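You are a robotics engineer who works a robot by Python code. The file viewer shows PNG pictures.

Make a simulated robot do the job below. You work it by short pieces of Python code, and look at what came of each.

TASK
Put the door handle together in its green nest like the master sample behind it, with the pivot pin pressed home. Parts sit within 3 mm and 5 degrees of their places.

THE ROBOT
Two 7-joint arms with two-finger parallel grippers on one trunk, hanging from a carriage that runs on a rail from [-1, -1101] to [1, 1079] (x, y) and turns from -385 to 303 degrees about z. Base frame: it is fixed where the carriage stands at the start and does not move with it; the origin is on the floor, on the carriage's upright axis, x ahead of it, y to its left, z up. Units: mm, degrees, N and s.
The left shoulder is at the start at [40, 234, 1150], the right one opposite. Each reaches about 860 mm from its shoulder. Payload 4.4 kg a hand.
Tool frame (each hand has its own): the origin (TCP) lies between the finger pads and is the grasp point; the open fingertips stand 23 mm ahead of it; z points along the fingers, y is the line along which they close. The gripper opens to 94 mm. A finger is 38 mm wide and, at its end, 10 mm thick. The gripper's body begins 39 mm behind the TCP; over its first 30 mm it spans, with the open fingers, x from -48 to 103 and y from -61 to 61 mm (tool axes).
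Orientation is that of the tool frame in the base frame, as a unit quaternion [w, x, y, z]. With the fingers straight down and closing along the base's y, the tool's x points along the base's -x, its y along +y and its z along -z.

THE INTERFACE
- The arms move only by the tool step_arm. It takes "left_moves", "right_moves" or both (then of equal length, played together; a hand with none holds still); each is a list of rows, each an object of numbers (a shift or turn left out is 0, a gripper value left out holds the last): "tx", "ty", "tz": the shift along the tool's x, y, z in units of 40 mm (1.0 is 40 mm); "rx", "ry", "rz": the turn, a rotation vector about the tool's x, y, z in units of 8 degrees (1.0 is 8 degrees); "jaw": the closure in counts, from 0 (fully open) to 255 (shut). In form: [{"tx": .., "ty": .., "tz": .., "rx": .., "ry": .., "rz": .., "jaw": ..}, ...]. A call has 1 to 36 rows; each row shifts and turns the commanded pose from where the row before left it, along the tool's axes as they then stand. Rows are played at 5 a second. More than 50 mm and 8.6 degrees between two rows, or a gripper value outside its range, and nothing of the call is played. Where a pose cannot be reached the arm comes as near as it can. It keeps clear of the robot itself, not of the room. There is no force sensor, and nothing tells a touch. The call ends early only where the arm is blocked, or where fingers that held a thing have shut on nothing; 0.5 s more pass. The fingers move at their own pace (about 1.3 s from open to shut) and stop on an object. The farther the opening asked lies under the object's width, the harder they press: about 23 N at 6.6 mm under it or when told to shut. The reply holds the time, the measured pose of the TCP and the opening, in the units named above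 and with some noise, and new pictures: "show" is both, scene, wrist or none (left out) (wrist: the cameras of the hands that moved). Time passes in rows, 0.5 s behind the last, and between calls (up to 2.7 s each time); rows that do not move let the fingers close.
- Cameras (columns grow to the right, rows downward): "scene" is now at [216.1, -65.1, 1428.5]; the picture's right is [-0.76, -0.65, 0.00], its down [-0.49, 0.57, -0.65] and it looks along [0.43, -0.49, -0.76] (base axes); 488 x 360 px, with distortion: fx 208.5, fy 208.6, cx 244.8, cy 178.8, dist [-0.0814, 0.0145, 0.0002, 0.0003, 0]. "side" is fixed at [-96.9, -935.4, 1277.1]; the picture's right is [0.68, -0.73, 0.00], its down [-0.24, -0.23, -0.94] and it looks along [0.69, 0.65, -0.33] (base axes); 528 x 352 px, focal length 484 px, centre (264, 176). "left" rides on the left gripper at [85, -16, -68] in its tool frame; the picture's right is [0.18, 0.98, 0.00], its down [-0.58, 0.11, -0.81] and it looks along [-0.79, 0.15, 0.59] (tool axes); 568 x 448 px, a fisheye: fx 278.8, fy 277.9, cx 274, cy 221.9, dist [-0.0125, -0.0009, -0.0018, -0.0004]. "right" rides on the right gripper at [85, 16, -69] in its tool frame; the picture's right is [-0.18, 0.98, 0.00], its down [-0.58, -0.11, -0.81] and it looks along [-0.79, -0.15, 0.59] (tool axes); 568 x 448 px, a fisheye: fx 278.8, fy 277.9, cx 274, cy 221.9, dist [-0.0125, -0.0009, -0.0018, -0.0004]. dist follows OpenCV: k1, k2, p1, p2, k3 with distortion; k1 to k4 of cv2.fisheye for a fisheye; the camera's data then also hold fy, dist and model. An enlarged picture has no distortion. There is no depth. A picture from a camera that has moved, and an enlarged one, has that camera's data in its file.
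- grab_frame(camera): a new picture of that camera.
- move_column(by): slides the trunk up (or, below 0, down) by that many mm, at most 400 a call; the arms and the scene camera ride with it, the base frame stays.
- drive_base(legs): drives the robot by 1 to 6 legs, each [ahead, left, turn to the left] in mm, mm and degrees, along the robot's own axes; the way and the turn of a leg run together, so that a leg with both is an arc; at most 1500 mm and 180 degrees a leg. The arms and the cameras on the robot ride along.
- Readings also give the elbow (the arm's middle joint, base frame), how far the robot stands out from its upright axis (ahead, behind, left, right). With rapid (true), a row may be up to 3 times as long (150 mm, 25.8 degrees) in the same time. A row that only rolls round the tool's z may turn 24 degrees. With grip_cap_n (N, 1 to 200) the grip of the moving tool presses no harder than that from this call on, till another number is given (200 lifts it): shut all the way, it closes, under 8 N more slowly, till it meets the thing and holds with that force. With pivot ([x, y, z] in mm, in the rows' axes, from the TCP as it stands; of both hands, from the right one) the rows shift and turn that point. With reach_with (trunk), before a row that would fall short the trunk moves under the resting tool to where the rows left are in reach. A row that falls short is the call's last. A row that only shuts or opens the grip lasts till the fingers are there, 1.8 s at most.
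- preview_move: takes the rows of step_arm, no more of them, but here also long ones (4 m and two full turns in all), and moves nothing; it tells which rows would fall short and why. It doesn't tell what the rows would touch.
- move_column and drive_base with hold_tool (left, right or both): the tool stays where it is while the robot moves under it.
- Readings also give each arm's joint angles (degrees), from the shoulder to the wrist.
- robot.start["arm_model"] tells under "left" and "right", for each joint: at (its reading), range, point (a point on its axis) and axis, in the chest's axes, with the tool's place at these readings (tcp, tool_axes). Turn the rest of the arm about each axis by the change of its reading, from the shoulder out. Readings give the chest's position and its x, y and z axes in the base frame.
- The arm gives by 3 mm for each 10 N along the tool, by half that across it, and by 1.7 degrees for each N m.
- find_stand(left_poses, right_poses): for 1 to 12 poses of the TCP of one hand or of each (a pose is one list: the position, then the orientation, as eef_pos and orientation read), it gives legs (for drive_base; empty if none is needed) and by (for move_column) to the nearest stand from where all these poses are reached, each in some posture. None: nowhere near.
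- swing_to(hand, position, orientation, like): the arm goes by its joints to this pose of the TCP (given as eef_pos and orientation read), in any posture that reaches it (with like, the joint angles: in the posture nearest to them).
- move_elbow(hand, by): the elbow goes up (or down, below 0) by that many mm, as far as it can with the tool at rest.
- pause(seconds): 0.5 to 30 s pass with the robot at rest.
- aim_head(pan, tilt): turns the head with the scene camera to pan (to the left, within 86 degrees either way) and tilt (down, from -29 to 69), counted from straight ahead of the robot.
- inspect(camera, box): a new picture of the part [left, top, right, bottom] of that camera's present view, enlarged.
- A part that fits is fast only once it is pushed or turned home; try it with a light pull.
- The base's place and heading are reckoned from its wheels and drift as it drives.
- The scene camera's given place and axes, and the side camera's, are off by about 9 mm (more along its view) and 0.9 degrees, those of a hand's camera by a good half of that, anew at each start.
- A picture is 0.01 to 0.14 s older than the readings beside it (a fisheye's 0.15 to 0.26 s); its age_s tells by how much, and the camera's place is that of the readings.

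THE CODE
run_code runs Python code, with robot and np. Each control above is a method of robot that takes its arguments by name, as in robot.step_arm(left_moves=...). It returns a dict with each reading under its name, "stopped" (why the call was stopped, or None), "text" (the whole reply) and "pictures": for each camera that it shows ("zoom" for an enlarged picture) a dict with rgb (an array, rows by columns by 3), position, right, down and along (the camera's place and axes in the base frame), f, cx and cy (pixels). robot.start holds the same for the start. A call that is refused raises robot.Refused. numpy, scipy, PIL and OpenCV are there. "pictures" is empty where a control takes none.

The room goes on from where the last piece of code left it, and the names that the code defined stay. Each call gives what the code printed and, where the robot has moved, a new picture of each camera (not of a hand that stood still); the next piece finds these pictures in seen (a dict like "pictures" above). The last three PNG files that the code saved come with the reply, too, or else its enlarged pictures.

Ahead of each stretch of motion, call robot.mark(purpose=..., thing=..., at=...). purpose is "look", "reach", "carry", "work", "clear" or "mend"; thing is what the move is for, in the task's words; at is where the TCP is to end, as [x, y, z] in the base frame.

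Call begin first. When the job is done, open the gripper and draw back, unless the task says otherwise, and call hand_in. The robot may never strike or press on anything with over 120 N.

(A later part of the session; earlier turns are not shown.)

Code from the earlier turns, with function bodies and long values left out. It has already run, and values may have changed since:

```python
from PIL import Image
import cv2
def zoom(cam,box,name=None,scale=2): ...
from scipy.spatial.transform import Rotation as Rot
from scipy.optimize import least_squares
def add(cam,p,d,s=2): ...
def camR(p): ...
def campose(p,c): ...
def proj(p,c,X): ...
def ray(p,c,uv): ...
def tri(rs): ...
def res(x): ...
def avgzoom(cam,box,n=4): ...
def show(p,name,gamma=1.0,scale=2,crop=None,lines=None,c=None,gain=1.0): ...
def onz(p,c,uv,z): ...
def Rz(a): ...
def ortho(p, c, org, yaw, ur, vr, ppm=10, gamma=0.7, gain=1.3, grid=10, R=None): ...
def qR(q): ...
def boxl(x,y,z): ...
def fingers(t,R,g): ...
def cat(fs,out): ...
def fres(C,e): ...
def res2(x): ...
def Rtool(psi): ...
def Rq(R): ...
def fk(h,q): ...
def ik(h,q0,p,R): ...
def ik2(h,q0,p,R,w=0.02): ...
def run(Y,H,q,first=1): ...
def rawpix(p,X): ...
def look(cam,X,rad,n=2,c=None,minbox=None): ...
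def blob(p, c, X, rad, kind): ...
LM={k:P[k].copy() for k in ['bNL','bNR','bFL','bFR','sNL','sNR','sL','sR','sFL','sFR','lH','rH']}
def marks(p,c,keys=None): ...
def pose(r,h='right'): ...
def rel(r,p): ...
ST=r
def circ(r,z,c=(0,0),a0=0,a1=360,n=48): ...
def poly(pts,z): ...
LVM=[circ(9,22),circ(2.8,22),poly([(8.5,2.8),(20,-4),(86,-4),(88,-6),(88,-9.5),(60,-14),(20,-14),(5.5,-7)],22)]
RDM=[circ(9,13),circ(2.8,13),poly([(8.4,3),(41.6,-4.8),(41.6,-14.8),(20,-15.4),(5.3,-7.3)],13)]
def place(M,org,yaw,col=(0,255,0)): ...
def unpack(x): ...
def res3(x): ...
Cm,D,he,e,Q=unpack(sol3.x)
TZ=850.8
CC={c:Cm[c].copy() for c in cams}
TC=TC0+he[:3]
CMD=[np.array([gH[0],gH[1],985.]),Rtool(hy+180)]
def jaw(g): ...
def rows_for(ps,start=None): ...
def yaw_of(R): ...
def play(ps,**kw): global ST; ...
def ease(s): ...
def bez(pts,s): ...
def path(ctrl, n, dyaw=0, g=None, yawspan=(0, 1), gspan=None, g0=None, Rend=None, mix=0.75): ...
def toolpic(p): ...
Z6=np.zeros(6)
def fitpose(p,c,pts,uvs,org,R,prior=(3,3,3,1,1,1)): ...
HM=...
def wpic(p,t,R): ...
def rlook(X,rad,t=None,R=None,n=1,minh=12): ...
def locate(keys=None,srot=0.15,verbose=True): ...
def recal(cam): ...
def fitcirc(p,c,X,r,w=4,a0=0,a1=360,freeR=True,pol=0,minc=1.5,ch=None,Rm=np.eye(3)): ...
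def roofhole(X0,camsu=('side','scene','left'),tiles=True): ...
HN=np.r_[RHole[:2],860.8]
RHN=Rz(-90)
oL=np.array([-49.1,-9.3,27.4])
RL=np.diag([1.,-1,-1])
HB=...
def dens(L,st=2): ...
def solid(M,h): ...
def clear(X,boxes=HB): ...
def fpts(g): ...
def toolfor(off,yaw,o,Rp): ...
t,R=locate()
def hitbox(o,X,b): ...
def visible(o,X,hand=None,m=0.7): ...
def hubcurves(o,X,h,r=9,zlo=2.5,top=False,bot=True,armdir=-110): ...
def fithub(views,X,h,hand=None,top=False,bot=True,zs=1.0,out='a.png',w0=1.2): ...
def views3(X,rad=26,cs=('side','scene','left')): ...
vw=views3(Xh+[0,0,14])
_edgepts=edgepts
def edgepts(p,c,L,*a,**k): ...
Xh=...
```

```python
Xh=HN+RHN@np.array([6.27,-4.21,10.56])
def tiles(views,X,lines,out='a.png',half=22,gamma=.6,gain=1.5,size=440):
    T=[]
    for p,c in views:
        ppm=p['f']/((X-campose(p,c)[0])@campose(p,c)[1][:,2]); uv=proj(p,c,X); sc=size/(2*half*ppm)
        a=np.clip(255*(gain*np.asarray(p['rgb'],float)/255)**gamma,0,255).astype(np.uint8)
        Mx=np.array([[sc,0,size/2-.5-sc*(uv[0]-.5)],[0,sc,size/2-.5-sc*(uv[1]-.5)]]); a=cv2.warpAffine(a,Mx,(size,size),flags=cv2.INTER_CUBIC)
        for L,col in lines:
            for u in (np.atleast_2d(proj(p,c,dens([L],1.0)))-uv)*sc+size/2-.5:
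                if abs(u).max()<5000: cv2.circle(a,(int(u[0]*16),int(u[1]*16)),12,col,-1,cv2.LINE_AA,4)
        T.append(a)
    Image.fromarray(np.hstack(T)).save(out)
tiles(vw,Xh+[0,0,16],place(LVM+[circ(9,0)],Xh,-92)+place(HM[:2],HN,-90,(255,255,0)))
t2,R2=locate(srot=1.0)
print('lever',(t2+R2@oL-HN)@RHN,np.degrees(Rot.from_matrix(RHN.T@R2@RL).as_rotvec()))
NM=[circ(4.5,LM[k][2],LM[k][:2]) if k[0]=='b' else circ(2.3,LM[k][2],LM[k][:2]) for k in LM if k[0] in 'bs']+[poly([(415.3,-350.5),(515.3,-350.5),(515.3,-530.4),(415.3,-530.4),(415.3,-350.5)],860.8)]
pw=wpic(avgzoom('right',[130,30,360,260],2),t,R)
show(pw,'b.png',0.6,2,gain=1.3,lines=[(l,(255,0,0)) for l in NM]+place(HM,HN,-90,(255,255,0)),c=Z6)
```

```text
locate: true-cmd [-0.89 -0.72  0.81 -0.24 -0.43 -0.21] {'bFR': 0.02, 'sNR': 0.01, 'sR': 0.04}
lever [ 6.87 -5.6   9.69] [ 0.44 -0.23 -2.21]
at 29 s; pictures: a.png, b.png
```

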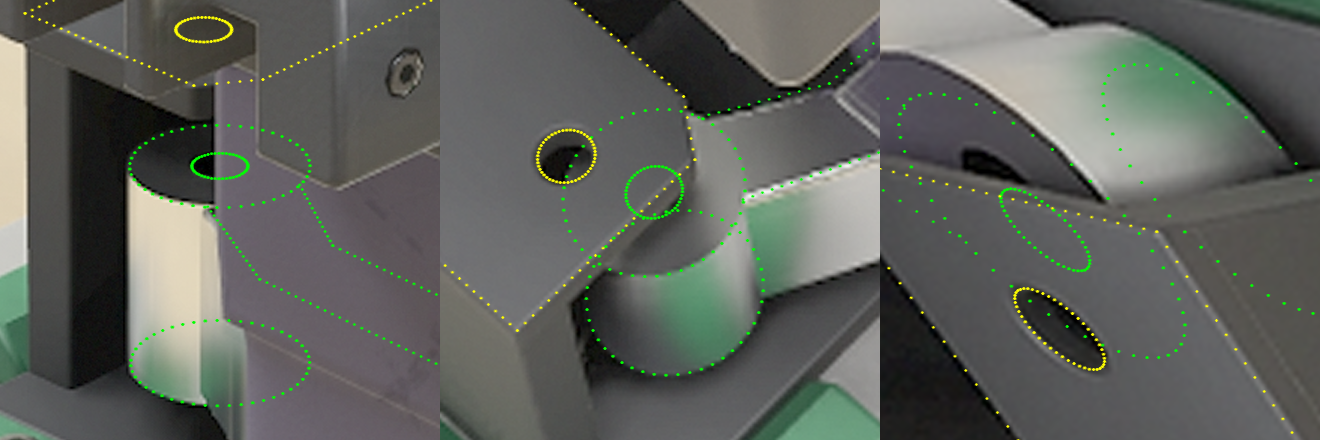

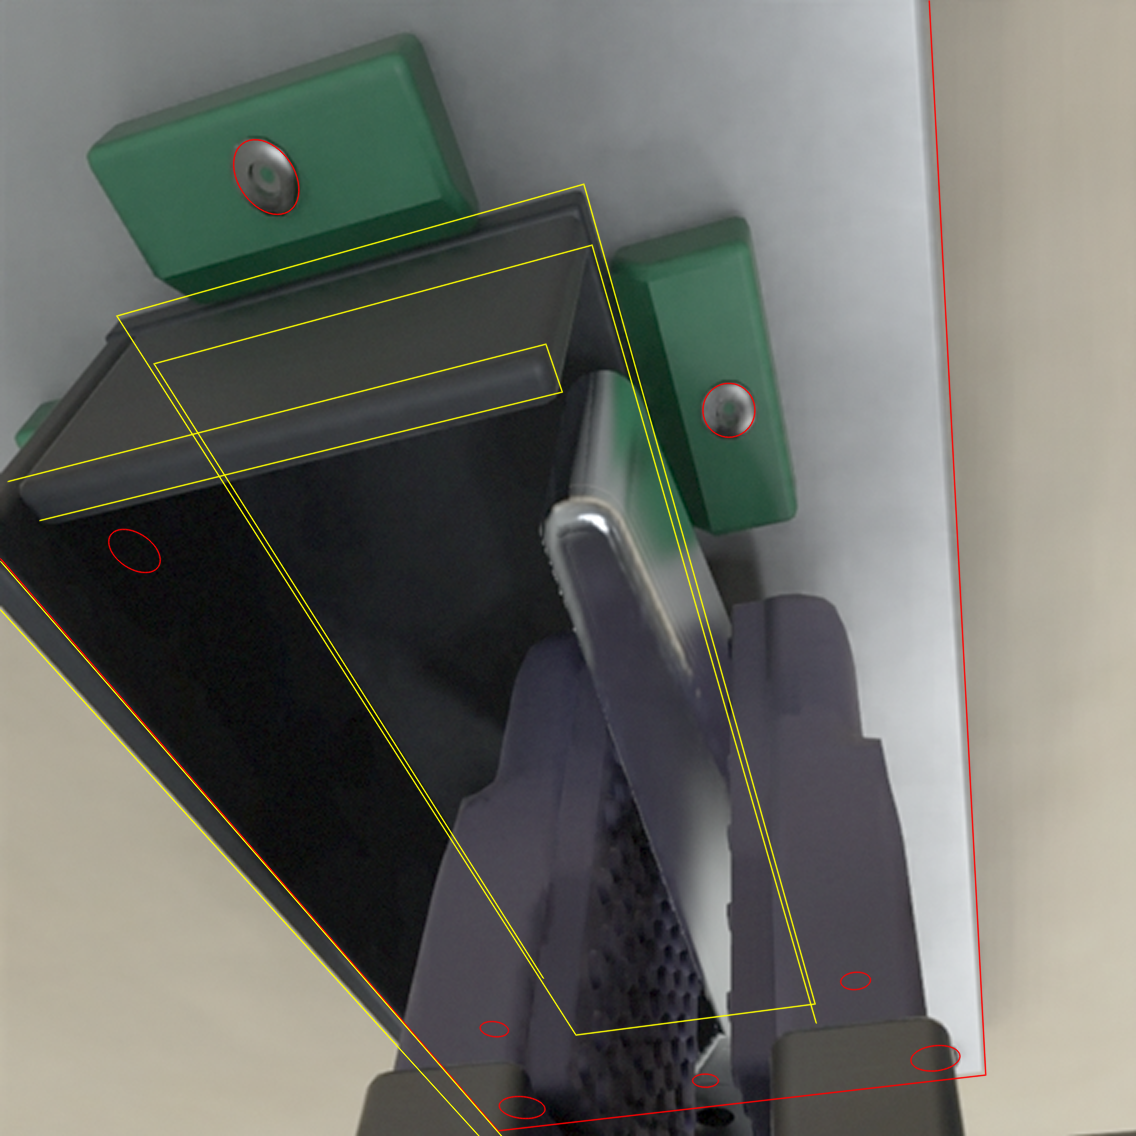

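```python
def settle(s=0.5):
    global ST
    ST=robot.pause(seconds=s); t,R=pose(ST); print('t',ST['time_s'],'err',t-CMD[0],np.degrees(Rot.from_matrix(R@CMD[1].T).as_rotvec()),'gap',ST['right_finger_gap'])
settle()
t,R=locate(srot=0.3)
print('lever',(t+R@oL-HN)@RHN,np.degrees(Rot.from_matrix(RHN.T@R@RL).as_rotvec()))
recal('scene'); recal('left')
vw=views3(Xh+[0,0,14])
Xh=fithub(vw,Xh,22,(t,R,10),top=True,w0=1.5)
tiles(vw,Xh+[0,0,16],place(LVM+[circ(9,0)],Xh,-92)+place(HM[:2],HN,-90,(255,255,0)))
```

```text
t 29.5 err [-0.05  0.52  1.9 ] [ 0.    0.   -0.11] gap 9.7
locate: true-cmd [ 0.22 -0.39  1.51 -0.09 -0.2  -0.1 ] {'bFR': 0.07, 'sNR': 0.05, 'sR': 0.11}
lever [ 6.45 -4.71 10.48] [ 0.2  -0.08 -2.1 ]
recal scene [-0.14 -0.07 -0.44  0.01 -0.02 -0.03] 5 0.0588
recal left [ 0.29  0.18 -0.68  0.04 -0.03 -0.01] 8 0.126
hub [ 6.46 -4.56 10.96] [(6, 0.02), (11, -0.24), (1, 0.1), (27, -0.01), (18, 0.04), (11, 0.63), (15, 0.0), (14, 0.06)]
at 29 s; pictures: scene, side, a.png
```

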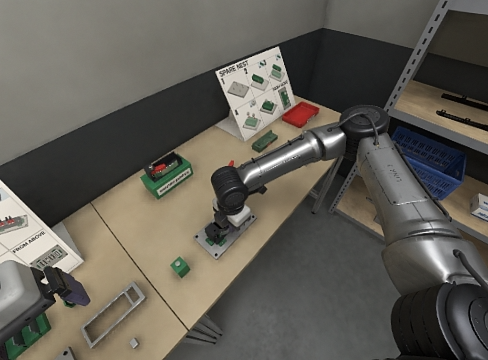

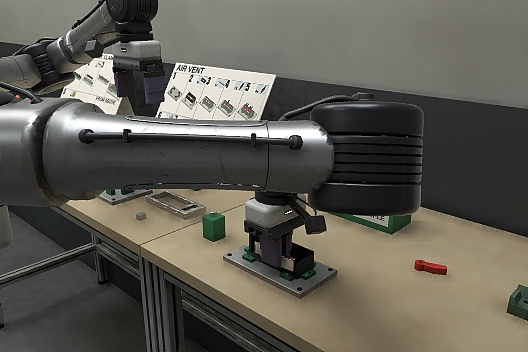

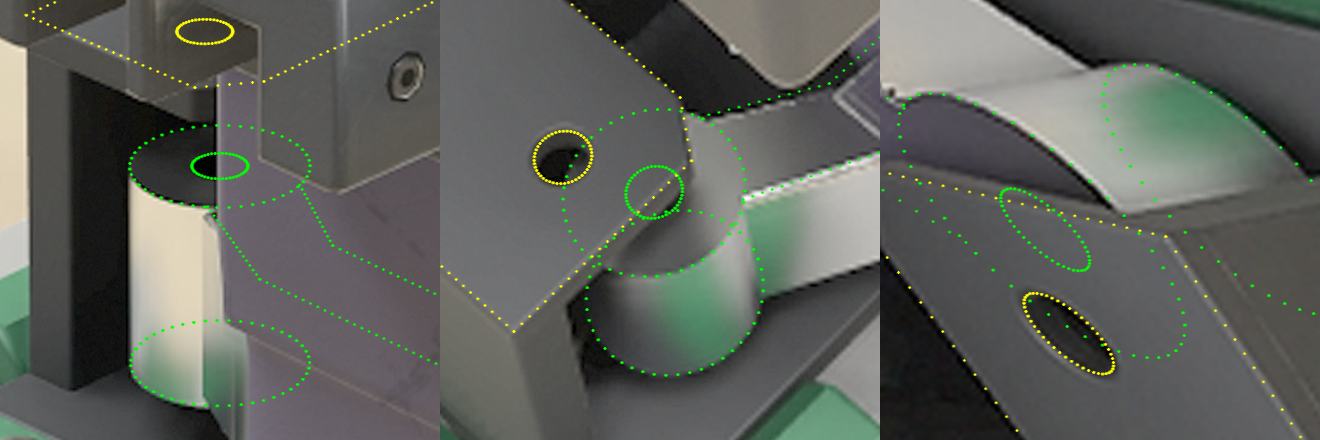

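```python
d=RHN@np.array([-6.45,4.6,-6.0]); e_=CMD[0]+d
robot.mark(purpose='carry',thing='chrome handle lever into the housing',at=e_.round(1).tolist())
play(path([CMD[0]+d*[.8,.8,.2],e_],5,mix=1.0)); settle()
def meas_lever(X0):
    t,R=locate(srot=0.3)
    print('lever',(t+R@oL-HN)@RHN,np.degrees(Rot.from_matrix(RHN.T@R@RL).as_rotvec()))
    recal('scene'); recal('left')
    vw=views3(X0+[0,0,14])
    Xh=fithub(vw,t+R@oL,22,(t,R,10),top=True,w0=1.0)
    tiles(vw,Xh+[0,0,20],place(LVM+[circ(9,0)],Xh,-92)+place(HM[:2],HN,-90,(255,255,0)),half=24)
    return t,R,Xh,vw
t,R,Xh,vw=meas_lever(HN+[0,0,4.5])
print(roofhole(HN+[0,0,44],('scene','left'),False))
```

```text
rows 5 t 30.5 stopped None pos [ 451.4 -444.5  892.1] err [1.55 0.87 0.9 ] rot err [ 0.    0.   -0.11] gap 9.7 q [92.1, 55.4, -109.3, 116.9, 82.9, -73.8, -25.5] elbow [276.2, -707.0, 1147.0] chest [0.6, -181.9, 1149.2]
t 31.0 err [1.45 0.77 0.9 ] [ 0.    0.   -0.11] gap 9.7
locate: true-cmd [ 1.06 -0.62  1.21  0.03 -0.24 -0.19] {'bNL': 0.03, 'bFR': 0.08, 'sNR': 0.08, 'sR': 0.11}
lever [0.2  0.83 4.28] [ 0.24  0.03 -2.19]
recal scene [-0.17 -0.15 -0.39  0.   -0.02 -0.03] 5 0.05039999999999999
recal left [ 0.24  0.15 -0.57  0.04 -0.03 -0.03] 8 0.14279999999999998
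hub [0.48 0.87 4.12] [(5, -0.09), (11, 0.04), (13, -0.1), (12, -0.01), (11, 0.0), (4, 0.07), (4, 0.27)]
scene [ 461.82 -396.92  904.8 ] 3.008851779548219 0.24609242887644156
left [ 461.9  -396.85  904.8 ] 2.863961266699552 0.16121374357546653
[ 461.91 -396.97  904.66]
at 31 s; pictures: scene, right, side, a.png
```

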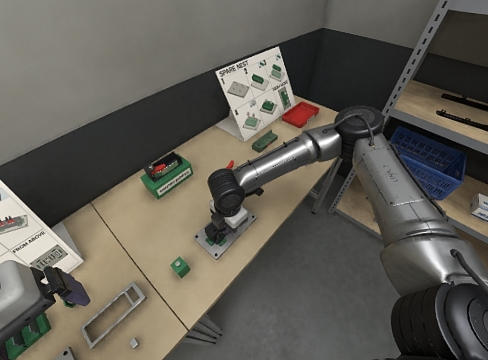

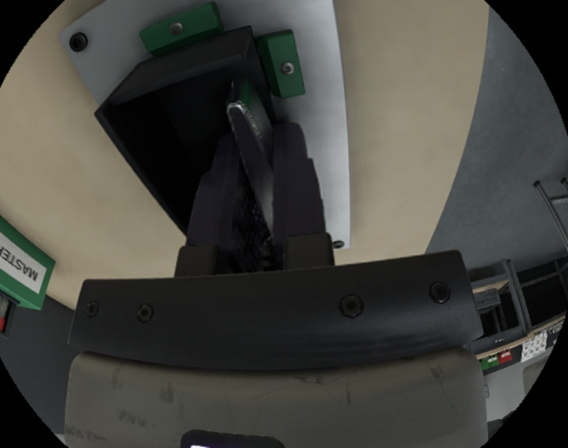

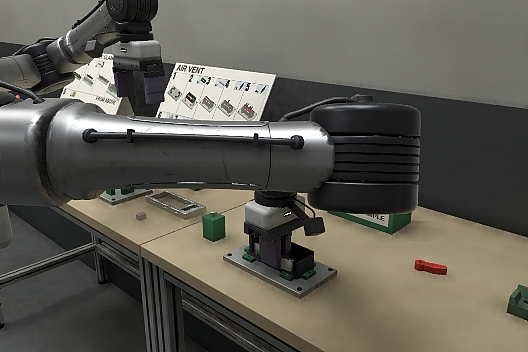

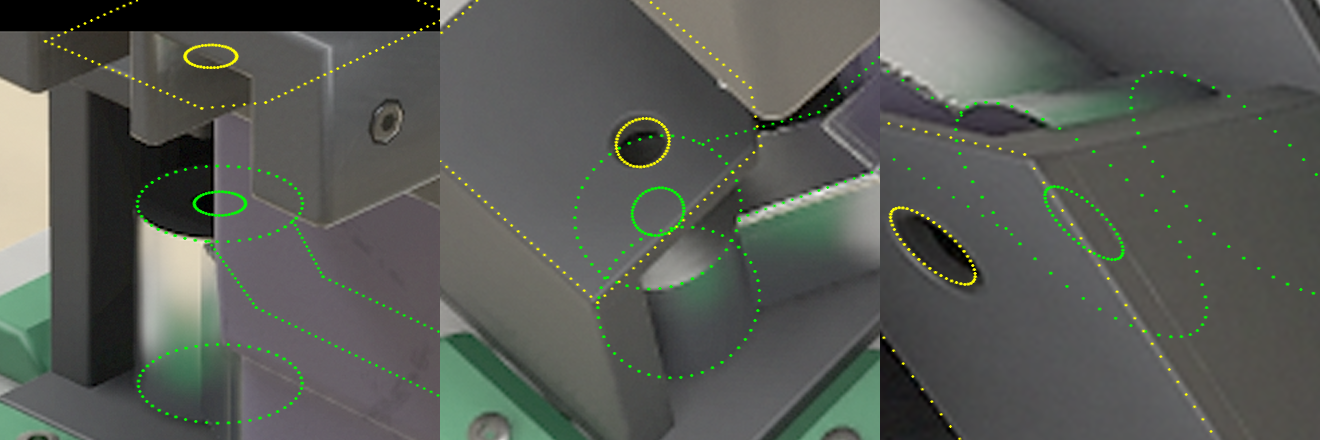

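```python
HN=np.array([461.86,-396.92,860.8])
d=RHN@np.array([-0.55,-0.15,0])
play([(CMD[0]+d,CMD[1],None),(CMD[0]+d-[0,0,0.3],CMD[1],None),(CMD[0]+d-[0,0,0.3],CMD[1],None)])
t,R,Xh,vw=meas_lever(HN+[0,0,4.5])
print(roofhole(HN+[0,0,44],('scene','left'),False))
```

```text
rows 3 t 31.7 stopped None pos [ 451.3 -444.7  892.2] err [1.6  0.12 1.3 ] rot err [ 0.    0.   -0.11] gap 9.7 q [92.1, 55.5, -109.3, 116.9, 82.9, -73.8, -25.5] elbow [276.2, -707.0, 1147.0] chest [0.6, -182.0, 1149.2]
locate: true-cmd [ 1.15 -1.22  1.5   0.04 -0.24 -0.19] {'bNL': 0.03, 'bFR': 0.08, 'sNR': 0.09, 'sR': 0.11}
lever [0.4  0.28 4.28] [ 0.24  0.04 -2.19]
recal scene [-0.16 -0.15 -0.39  0.01 -0.02 -0.04] 5 0.0552
recal left [ 0.37  0.21 -0.57  0.04 -0.03 -0.03] 8 0.1392
hub [0.19 0.59 4.01] [(7, -0.02), (10, 0.02), (12, -0.17), (11, -0.02), (14, 0.15), (4, -0.19), (4, 0.07)]
scene [ 461.83 -396.91  904.8 ] 3.0170266649436317 0.25887702722558437
left [ 461.73 -396.96  904.8 ] 2.9197598689186597 0.24193144318727908
[ 461.74 -396.87  904.9 ]
at 32 s; pictures: scene, side, a.png
```

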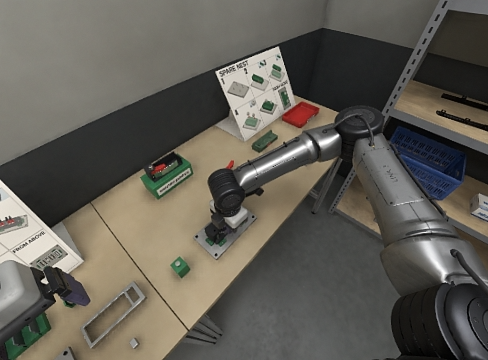

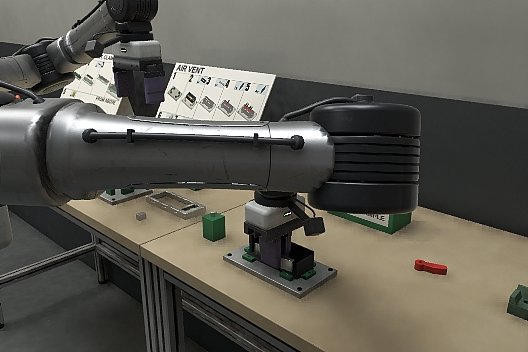

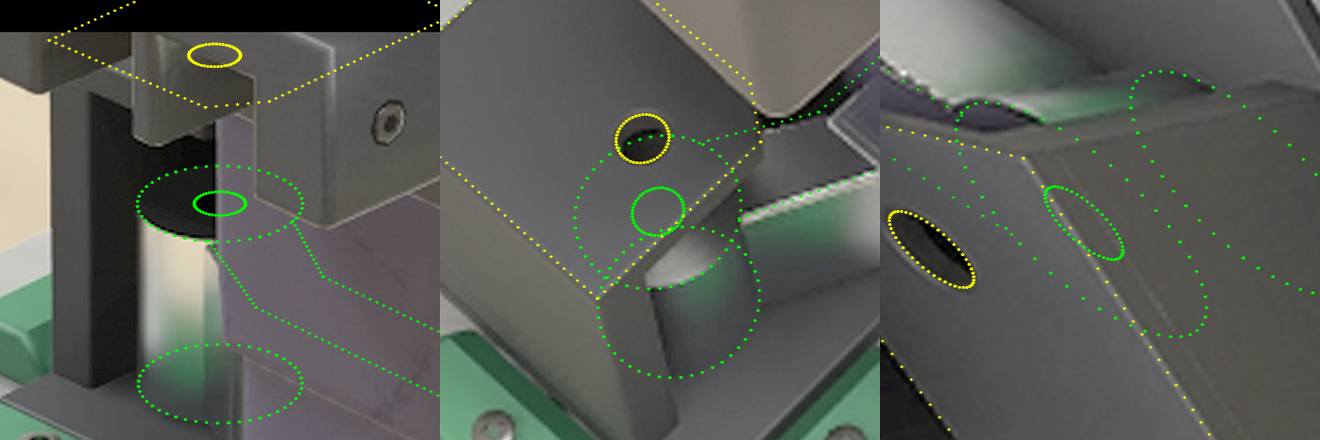

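```python
robot.mark(purpose='clear',thing='chrome handle lever',at=(CMD[0]+[0,0,45]).round(1).tolist())
play([(CMD[0],CMD[1],22)])
t,R=locate(srot=0.3)
pw=wpic(avgzoom('right',[235,215,305,285],4),t,R)
show(pw,'b.png',0.5,2,gain=2.5,lines=place(LVM[:2],HN+[0,0,4],-92),c=Z6,crop=(60,200,500,520))
recal('scene'); recal('left')
vw=views3(HN+[0,0,18])
Xh=fithub(vw,HN+[0.3,-0.3,4],22,(t,R,22),top=True,w0=1.0)
tiles(vw,Xh+[0,0,20],place(LVM+[circ(9,0)],Xh,-92)+place(HM[:2],HN,-90,(255,255,0)),half=24)
```

```text
rows 1 t 32.7 stopped None pos [ 451.3 -444.7  892.1] err [1.6  0.12 1.2 ] rot err [ 0.    0.   -0.11] gap 21.6 q [92.1, 55.5, -109.3, 116.9, 82.9, -73.8, -25.5] elbow [276.2, -707.0, 1147.0] chest [0.6, -182.0, 1149.2]
locate: true-cmd [ 1.07 -1.18  1.36 -0.09 -0.19 -0.11] {'bFR': 0.07, 'sNR': 0.05, 'sR': 0.11}
recal scene [-0.19 -0.16 -0.38  0.   -0.01 -0.04] 5 0.0624
recal left [ 0.22  0.12 -0.65  0.03 -0.03  0.  ] 8 0.1236
hub [0.55 0.42 3.41] [(1, 0.3), (7, -0.05), (13, 0.07), (12, -0.01), (14, 0.07), (5, 0.01), (5, 0.01)]
at 33 s; pictures: scene, right, side, b.png, a.png
```

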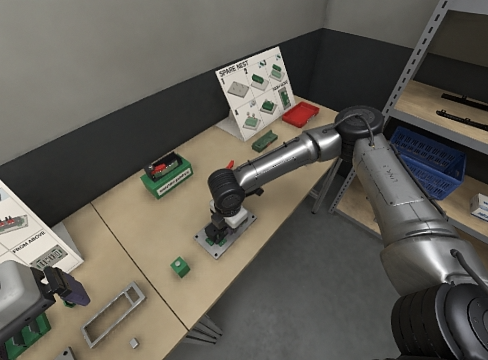

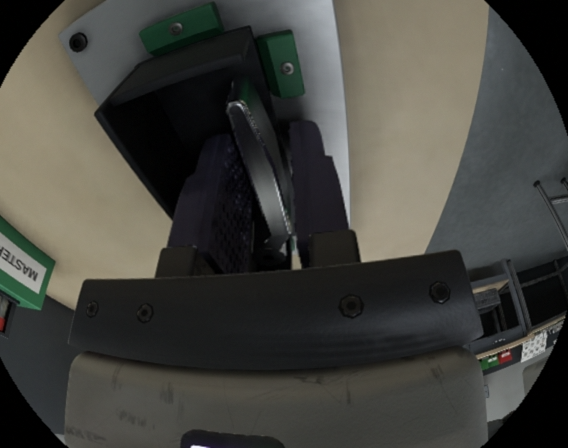

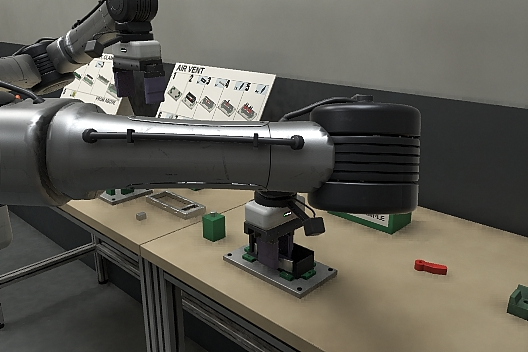

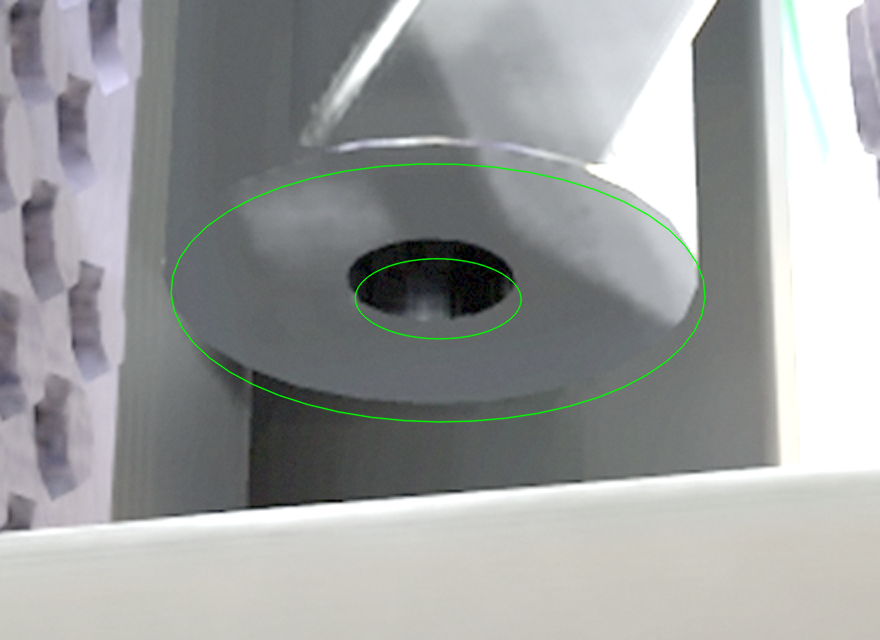

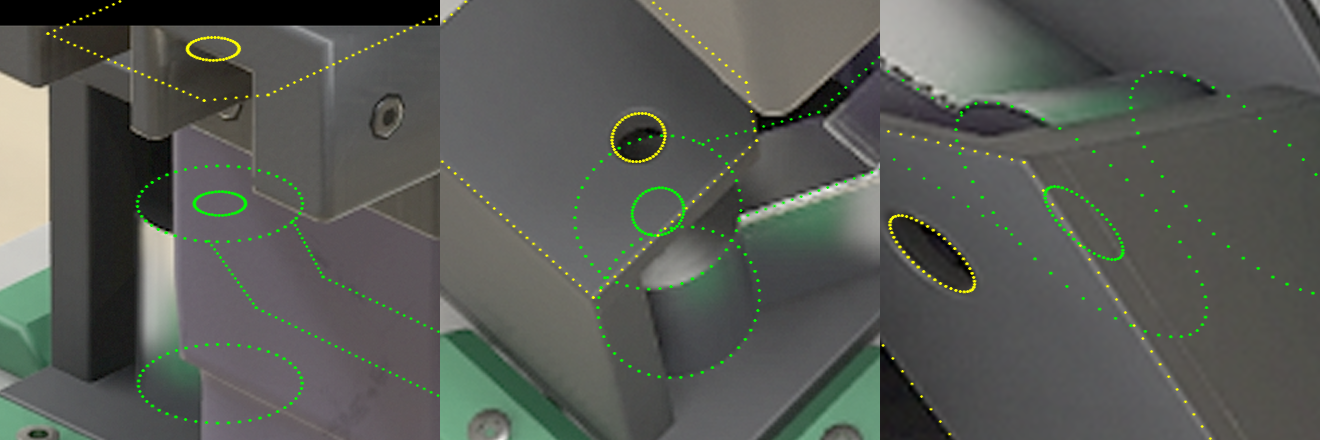

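```python
R0d=np.r_[Q['rH'][:2],TZ]; ry=-57.3; ba=-13.2
gR=R0d+Rz(ry+ba)@np.array([35,-2.8,2.8+23]); RR=Rtool(ry+ba)
def dc(R): return np.array([0.5,0.65,0.7])+1.25*R[:,0]
gRc=gR-dc(RR)
ps=path([CMD[0]+[0,0,60],CMD[0]+[0,0,80],CMD[0]+[0,0,85],gRc+[0,0,95],gRc+[0,0,45],gRc+[0,0,22],gRc],19,dyaw=(ry+ba)%360-yaw_of(CMD[1]),yawspan=(0.25,0.75),g=32,g0=22,gspan=(0.25,0.3),Rend=RR)
LB=[((20,88),(-17,-4),(0,26))]
for (p_,R_,g_),row in zip(ps,rows_for(ps)): print(p_,round(yaw_of(R_)),round(40*np.linalg.norm([row['tx'],row['ty'],row['tz']])),float(clear(fpts(g_)@R_.T+p_+dc(R_))[0]))
robot.mark(purpose='reach',thing='red lock lever',at=gR.round(1).tolist())
play(ps+[ps[-1]])
pr1=wpic(avgzoom('right',[190,110,350,270],2),CMD[0]+dc(RR),CMD[1])
show(pr1,'a.png',0.7,2,gain=1.3,lines=place(RDM,R0d,ry),c=Z6)
recal('scene'); recal('left')
print(roofhole(HN+[0,0,44],tiles=False))
vw=views3(HN+[0,0,22],30)
Xh=fithub(vw,HN+[0.3,-0.3,3.6],22,None,top=True,w0=1.0,out='b.png')
tiles(vw,Xh+[0,0,20],place(LVM+[circ(9,0)],Xh,-92)+place(HM[:2],HN,-90,(255,255,0)),half=24,out='b.png')
```

```text
[ 449.7  -444.82  898.65] 268 8 9.3
[ 449.74 -444.86  909.73] 268 11 12.7
[ 450.05 -445.2   922.39] 268 13 13.0
[ 451.42 -446.72  934.98] 268 13 19.7
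[ 455.43 -451.15  946.15] 268 13 28.2
[ 464.18 -460.83  954.88] 270 16 36.3
[ 479.51 -477.76  960.42] 272 24 42.5
[ 501.85 -502.47  962.26] 275 33 43.7
[ 529.65 -533.2   960.13] 277 41 47.3
[ 559.51 -566.21  954.18] 280 45 75.9
[ 587.31 -596.94  944.99] 283 42 92.5
[ 609.65 -621.64  933.6 ] 285 35 114.4
[ 624.97 -638.58  921.33] 288 26 131.8
[ 633.73 -648.26  909.46] 289 18 142.1
[ 637.74 -652.69  898.96] 290 12 146.6
[ 639.11 -654.2   890.33] 290 9 147.9
[ 639.42 -654.54  883.66] 290 7 148.2
[ 639.45 -654.58  878.87] 290 5 148.0
[ 639.45 -654.58  875.9 ] 290 3 147.7
rows 20 t 36.9 stopped None pos [ 639.  -653.3  876.3] err [-0.45  1.28  0.4 ] rot err [ 0.13  0.19 -0.28] gap 31.4 q [85.3, 45.6, -103.3, 53.3, 97.4, -75.0, -102.1] elbow [324.2, -662.2, 1118.6] chest [0.6, -181.9, 1149.2]
recal scene [-0.34 -0.35 -0.34 -0.01 -0.   -0.04] 7 0.0696
recal left [ 0.    0.02 -0.72  0.03 -0.03 -0.  ] 10 0.11279999999999998
side [ 461.49 -397.12  904.8 ] 2.8440343368880296 0.26788680127838355
scene [ 461.75 -396.99  904.8 ] 3.0551656021639033 0.26964497366656637
left [ 461.72 -396.95  904.8 ] 2.9709908285062334 0.18935068739046854
[ 461.72 -396.98  904.73]
hub [0.54 0.34 3.57] [(4, -0.24), (8, -0.2), (11, -0.06), (11, 0.01), (2, 0.18), (13, 0.09), (13, -0.0), (13, 0.07), (5, 0.0), (3, 0.02)]
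at 37 s; pictures: scene, right, side, a.png, b.png
```

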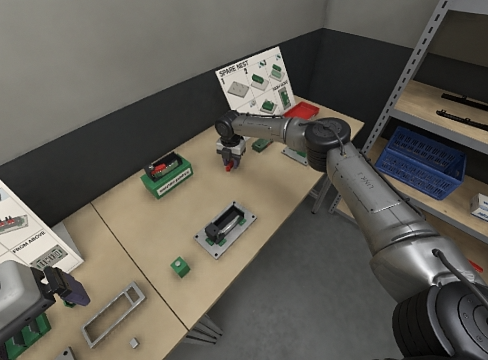

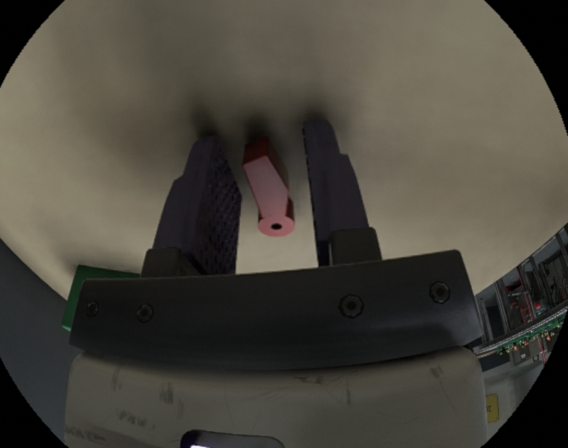

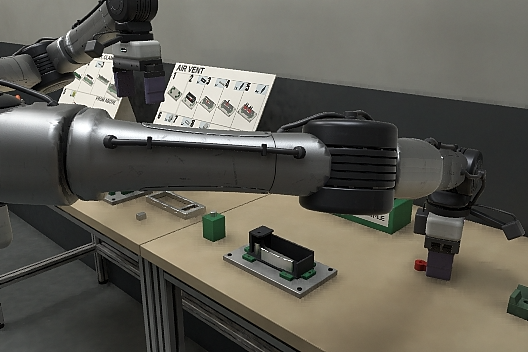

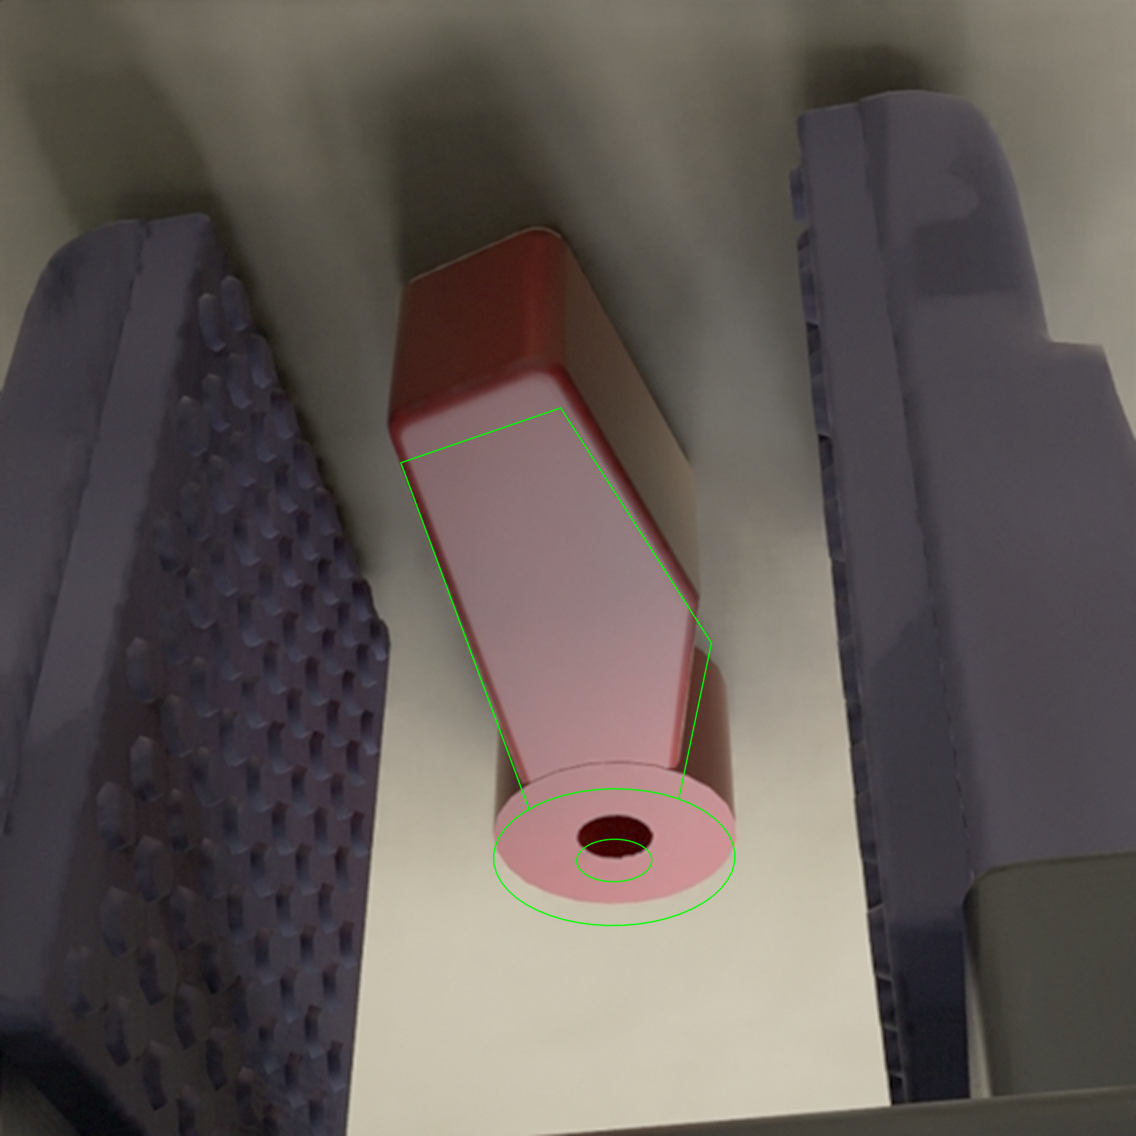

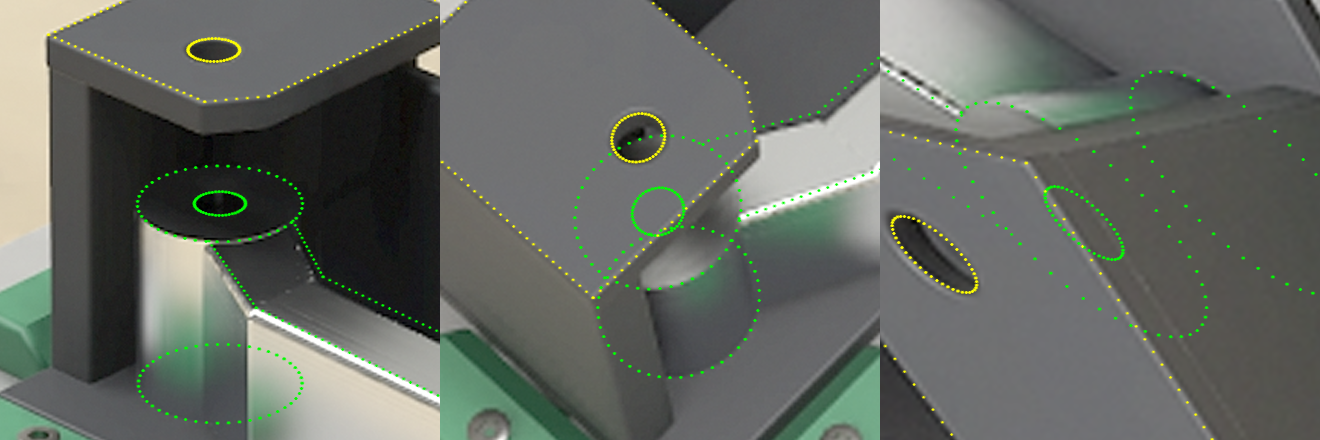

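```python
HN=np.array([461.72,-396.98,860.8]); XL=Xh.copy()
RD=np.diag([1.,-1,-1])@Rz(-ba)
oR=(R0d-gR)@RR; print(oR)
def fitred(p,o,Rp,w0=2.5):
    p=toolpic(p)
    for wmm in (w0,1.0,0.5):
        ppm=p['f']/np.linalg.norm(o-TC); E=[]
        for L in (circ(9,13,a0=30,a1=290,n=60),circ(2.8,13,n=40),dens([poly([(41.6,-6.5),(41.6,-13)],0.3)],.5)):
            M,uv,N,con=edgepts(p,Z6,L@Rp.T+o,wmm*ppm,minc=2); E.append(((M-o)@Rp,uv,N))
        M,uv,N=[np.vstack(x) for x in zip(*E)]
        s=least_squares(lambda x:((proj(p,Z6,M@Rp.T+x)-uv)*N).sum(1),o,loss='cauchy',f_scale=0.7); o=s.x
    print('red in tool',o,np.median(abs(s.fun)).round(2),len(M)); return o
o1,_=fitpose(toolpic(pr1),Z6,[(0,0,13),(20,-15.4,12.6),(41.6,-4.8,12.6),(41.6,-14.8,12.6),(41.6,-14.8,.3)],np.array([(615,836),(698,602),(385,418),(558,355),(552,220)])/2,oR,RD,prior=(5,5,5,.1,.1,1)); print(o1)
o2=fitred(pr1,o1,RD,1.0)
show(toolpic(pr1),'a.png',0.7,1,gain=1.3,lines=place(RDM,o2,RD),c=Z6)
tt_=R0d-RR@o2; print('true-cmd',tt_-CMD[0])
show(look('side',gR-[0,0,12],45),'b.png',0.7,2,gain=1.3,lines=fingers(tt_,RR,32)+place(RDM[:2],R0d,ry),c=CC['side'])
```

```text
[-35.   -2.8  25.8]
fit [ 2.64  0.19  0.57  0.03 -0.04 -0.33] rms 2.13
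[-32.36  -2.61  26.37]
red in tool [-32.53  -2.31  26.23] 0.3 109
true-cmd [0.56 1.97 1.13]
at 37 s; pictures: a.png, b.png
```

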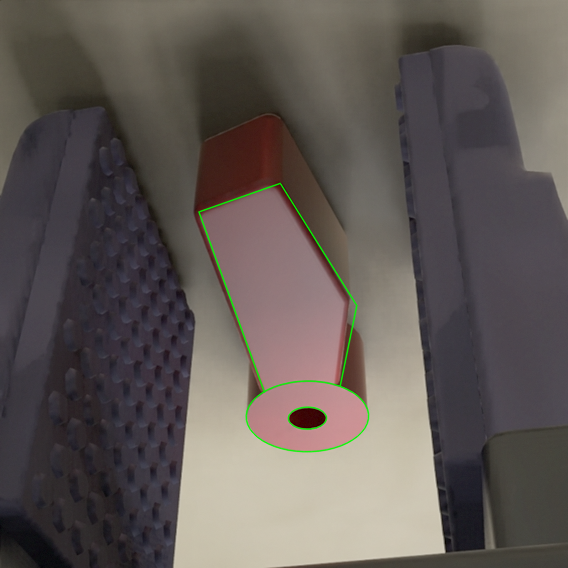

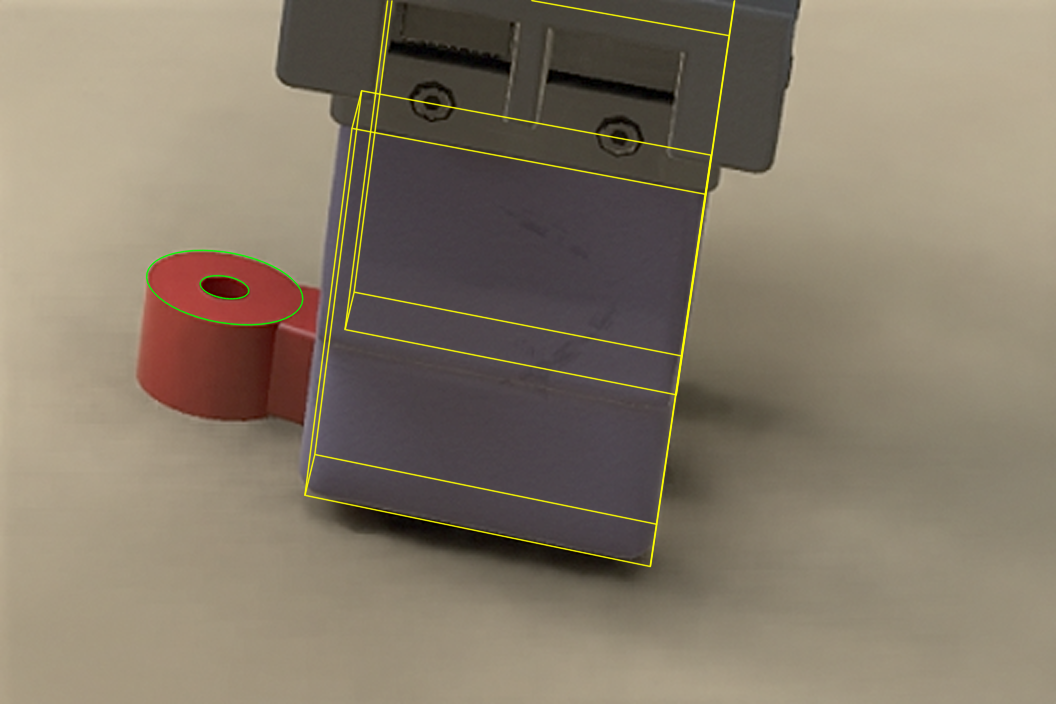

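```python
tg=CMD[0]+CMD[1][:,0]*2.8
play([(tg,CMD[1],24),(tg,CMD[1],19),(tg,CMD[1],0),(tg,CMD[1],0)])
pr2=avgzoom('right',[190,110,350,270],2)
oR=fitred(pr2,o2-[2.8,0,0],RD,1.2)
show(toolpic(pr2),'a.png',0.7,2,gain=1.3,lines=place(RDM,oR,RD),c=Z6)
```

```text
rows 4 t 38.1 stopped None pos [ 639.8 -656.   875.1] err [-0.59  1.22 -0.8 ] rot err [ 0.13  0.19 -0.28] gap 14.2 q [85.1, 45.4, -103.1, 52.3, 97.6, -75.1, -102.9] elbow [325.4, -661.4, 1116.1] chest [0.6, -182.0, 1149.2]
red in tool [-35.93  -2.74  25.17] 0.86 62
at 38 s; pictures: scene, right, side, a.png
```

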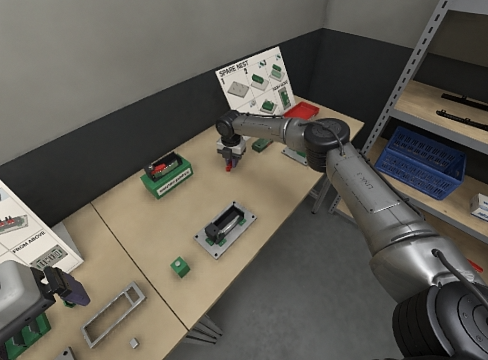

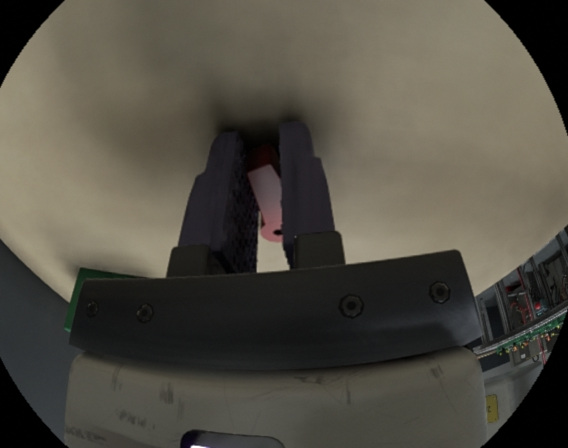

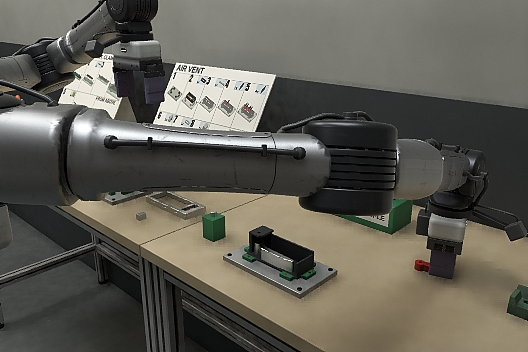

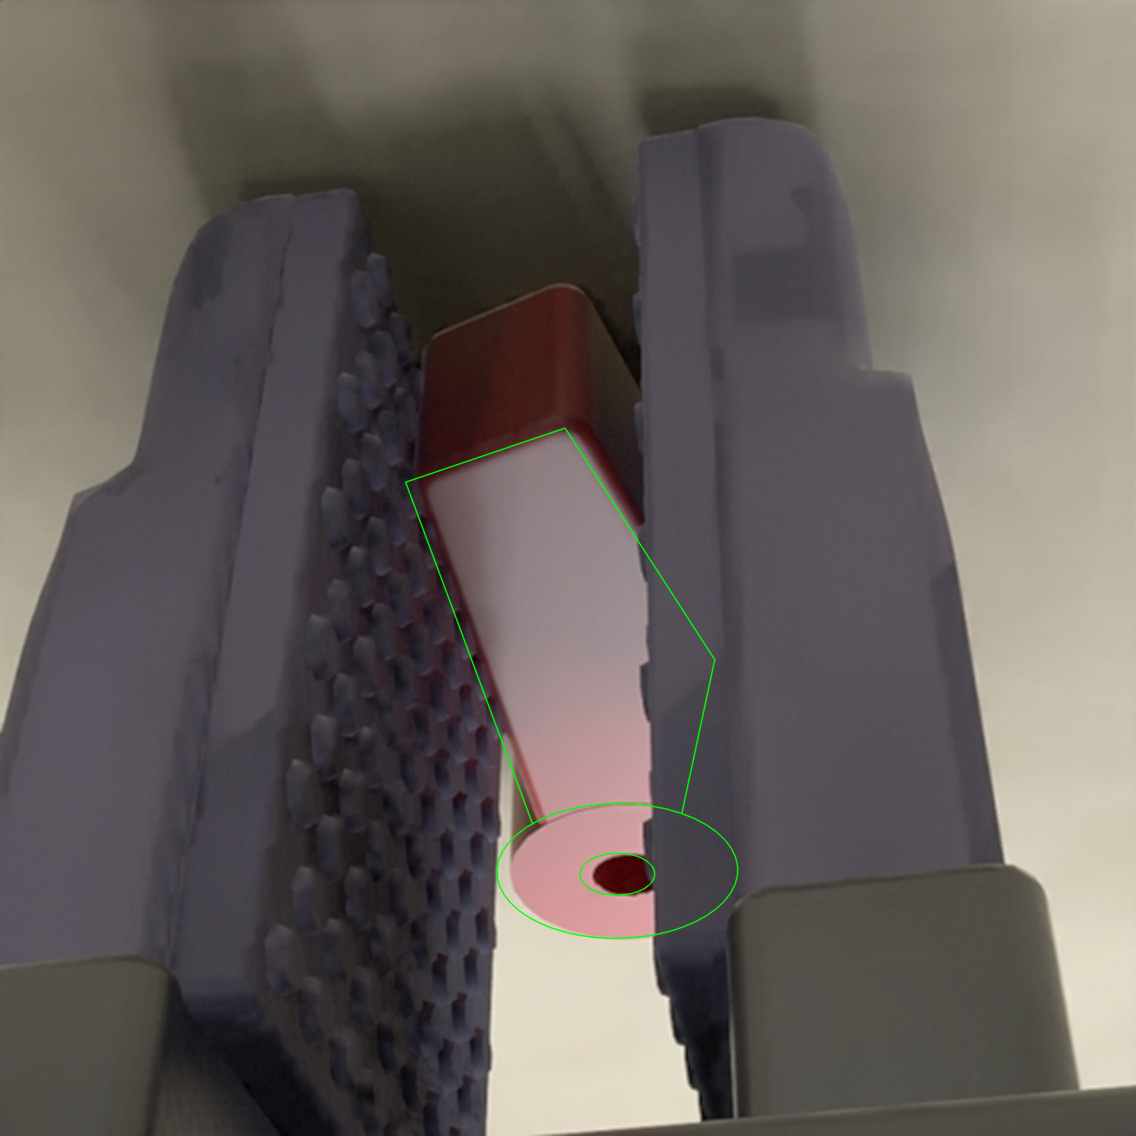

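```python
def fitred(p,o,Rp,w0=1.0,umax=315):
    p=toolpic(p)
    for wmm in (w0,0.6,0.4):
        ppm=p['f']/np.linalg.norm(o-TC); E=[]
        for L in (circ(9,13,a0=30,a1=290,n=60),circ(2.8,13,n=40),dens([poly([(41.6,-6.5),(41.6,-13)],0.3)],.5)):
            M,uv,N,con=edgepts(p,Z6,L@Rp.T+o,wmm*ppm,minc=2); k=uv[:,0]<umax; E.append((((M-o)@Rp)[k],uv[k],N[k]))
        M,uv,N=[np.vstack(x) for x in zip(*E)]
        s=least_squares(lambda x:((proj(p,Z6,M@Rp.T+x)-uv)*N).sum(1),o,loss='cauchy',f_scale=0.7); o=s.x
    print('red in tool',o,np.median(abs(s.fun)).round(2),len(M)); return o
oR=fitred(pr2,np.array([-35.6,-1.75,25.3]),RD)
tA,RA=toolfor([27,-3,25.6+3.5],-2,oR,RD); DCr=np.array([0.6,0.2,1.3]); tA-=DCr
ps=path([CMD[0]+[0,0,50],CMD[0]+[0,0,85],tA+[0,0,62],tA+[0,0,52],tA+[0,0,40],tA+[0,0,16],tA],20,dyaw=yaw_of(RA)-yaw_of(CMD[1]),yawspan=(0.12,0.7),Rend=RA)
SR=solid(RDM,13)@RD.T+oR
cl=[(float(clear(SR@R_.T+p_+DCr)[0]),float(clear(fpts(14)@R_.T+p_+DCr)[0])) for p_,R_,_ in ps]; print(cl)
mx=max(40*np.linalg.norm([row['tx'],row['ty'],row['tz']]) for row in rows_for(ps)); print(mx)
assert min(min(c) for c in cl)>5 and mx<49
robot.mark(purpose='carry',thing='red lock lever onto the chrome lever',at=toolfor([0,0,25.6],-2,oR,RD)[0].round(1).tolist())
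play(ps+[ps[-1]])
pr3=avgzoom('right',[190,110,350,270],2); fitred(pr3,oR,RD,0.6)
t,R=locate(srot=0.3)
print('red',(t+R@oR-HN)@RHN,np.degrees(Rot.from_matrix(RHN.T@R@RD).as_rotvec()))
recal('scene'); recal('left')
Xr=t+R@oR; vw=views3(Xr+[0,8,8],34)
tiles(vw,Xr+[0,8,10],place(RDM+[circ(9,0)],Xr,R@RD)+place(HM[:2],HN,-90,(255,255,0)),half=26,out='b.png')
show(wpic(pr3,t,R),'a.png',0.6,2,gain=1.6,lines=place(RDM,Xr,R@RD)+place(HM[:2],HN,-90,(255,255,0))+place(LVM,XL,-92,(0,255,255)),c=Z6)
```

```text
red in tool [-35.14  -1.52  24.44] 0.28 61
[(138.5, 153.3), (137.9, 152.9), (135.9, 150.3), (130.0, 143.1), (117.7, 128.9), (99.7, 108.1), (81.6, 85.9), (62.9, 66.2), (45.2, 43.5), (40.5, 41.9), (38.7, 40.1), (32.0, 36.4), (23.6, 32.2), (16.3, 27.5), (9.9, 22.6), (6.2, 18.5), (6.0, 15.8), (6.0, 15.0), (6.0, 15.0), (6.0, 15.0)]
42.04781831010975
rows 21 t 42.4 stopped None pos [ 448.  -457.5  913.2] err [0.56 0.19 0.16] rot err [0.09 0.07 0.25] gap 14.2 q [94.6, 57.9, -108.6, 118.1, 85.3, -75.7, -14.7] elbow [265.1, -717.9, 1157.5] chest [0.6, -181.9, 1148.9]
red in tool [-35.06  -1.6   24.33] 0.18 61
locate: true-cmd [ 0.28 -1.04  1.96  0.15 -0.12  0.32] {'bNL': 0.02, 'bFR': 0.08, 'sNR': 0.09, 'sR': 0.12}
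red [28.12 -3.45 29.87] [ 0.12  0.15 -1.68]
recal scene [-0.15 -0.03 -0.44  0.01 -0.01 -0.04] 5 0.0588
recal left [ 0.17  0.21 -0.61  0.01 -0.03  0.  ] 8 0.12840000000000001
at 42 s; pictures: scene, right, side, b.png, a.png
```

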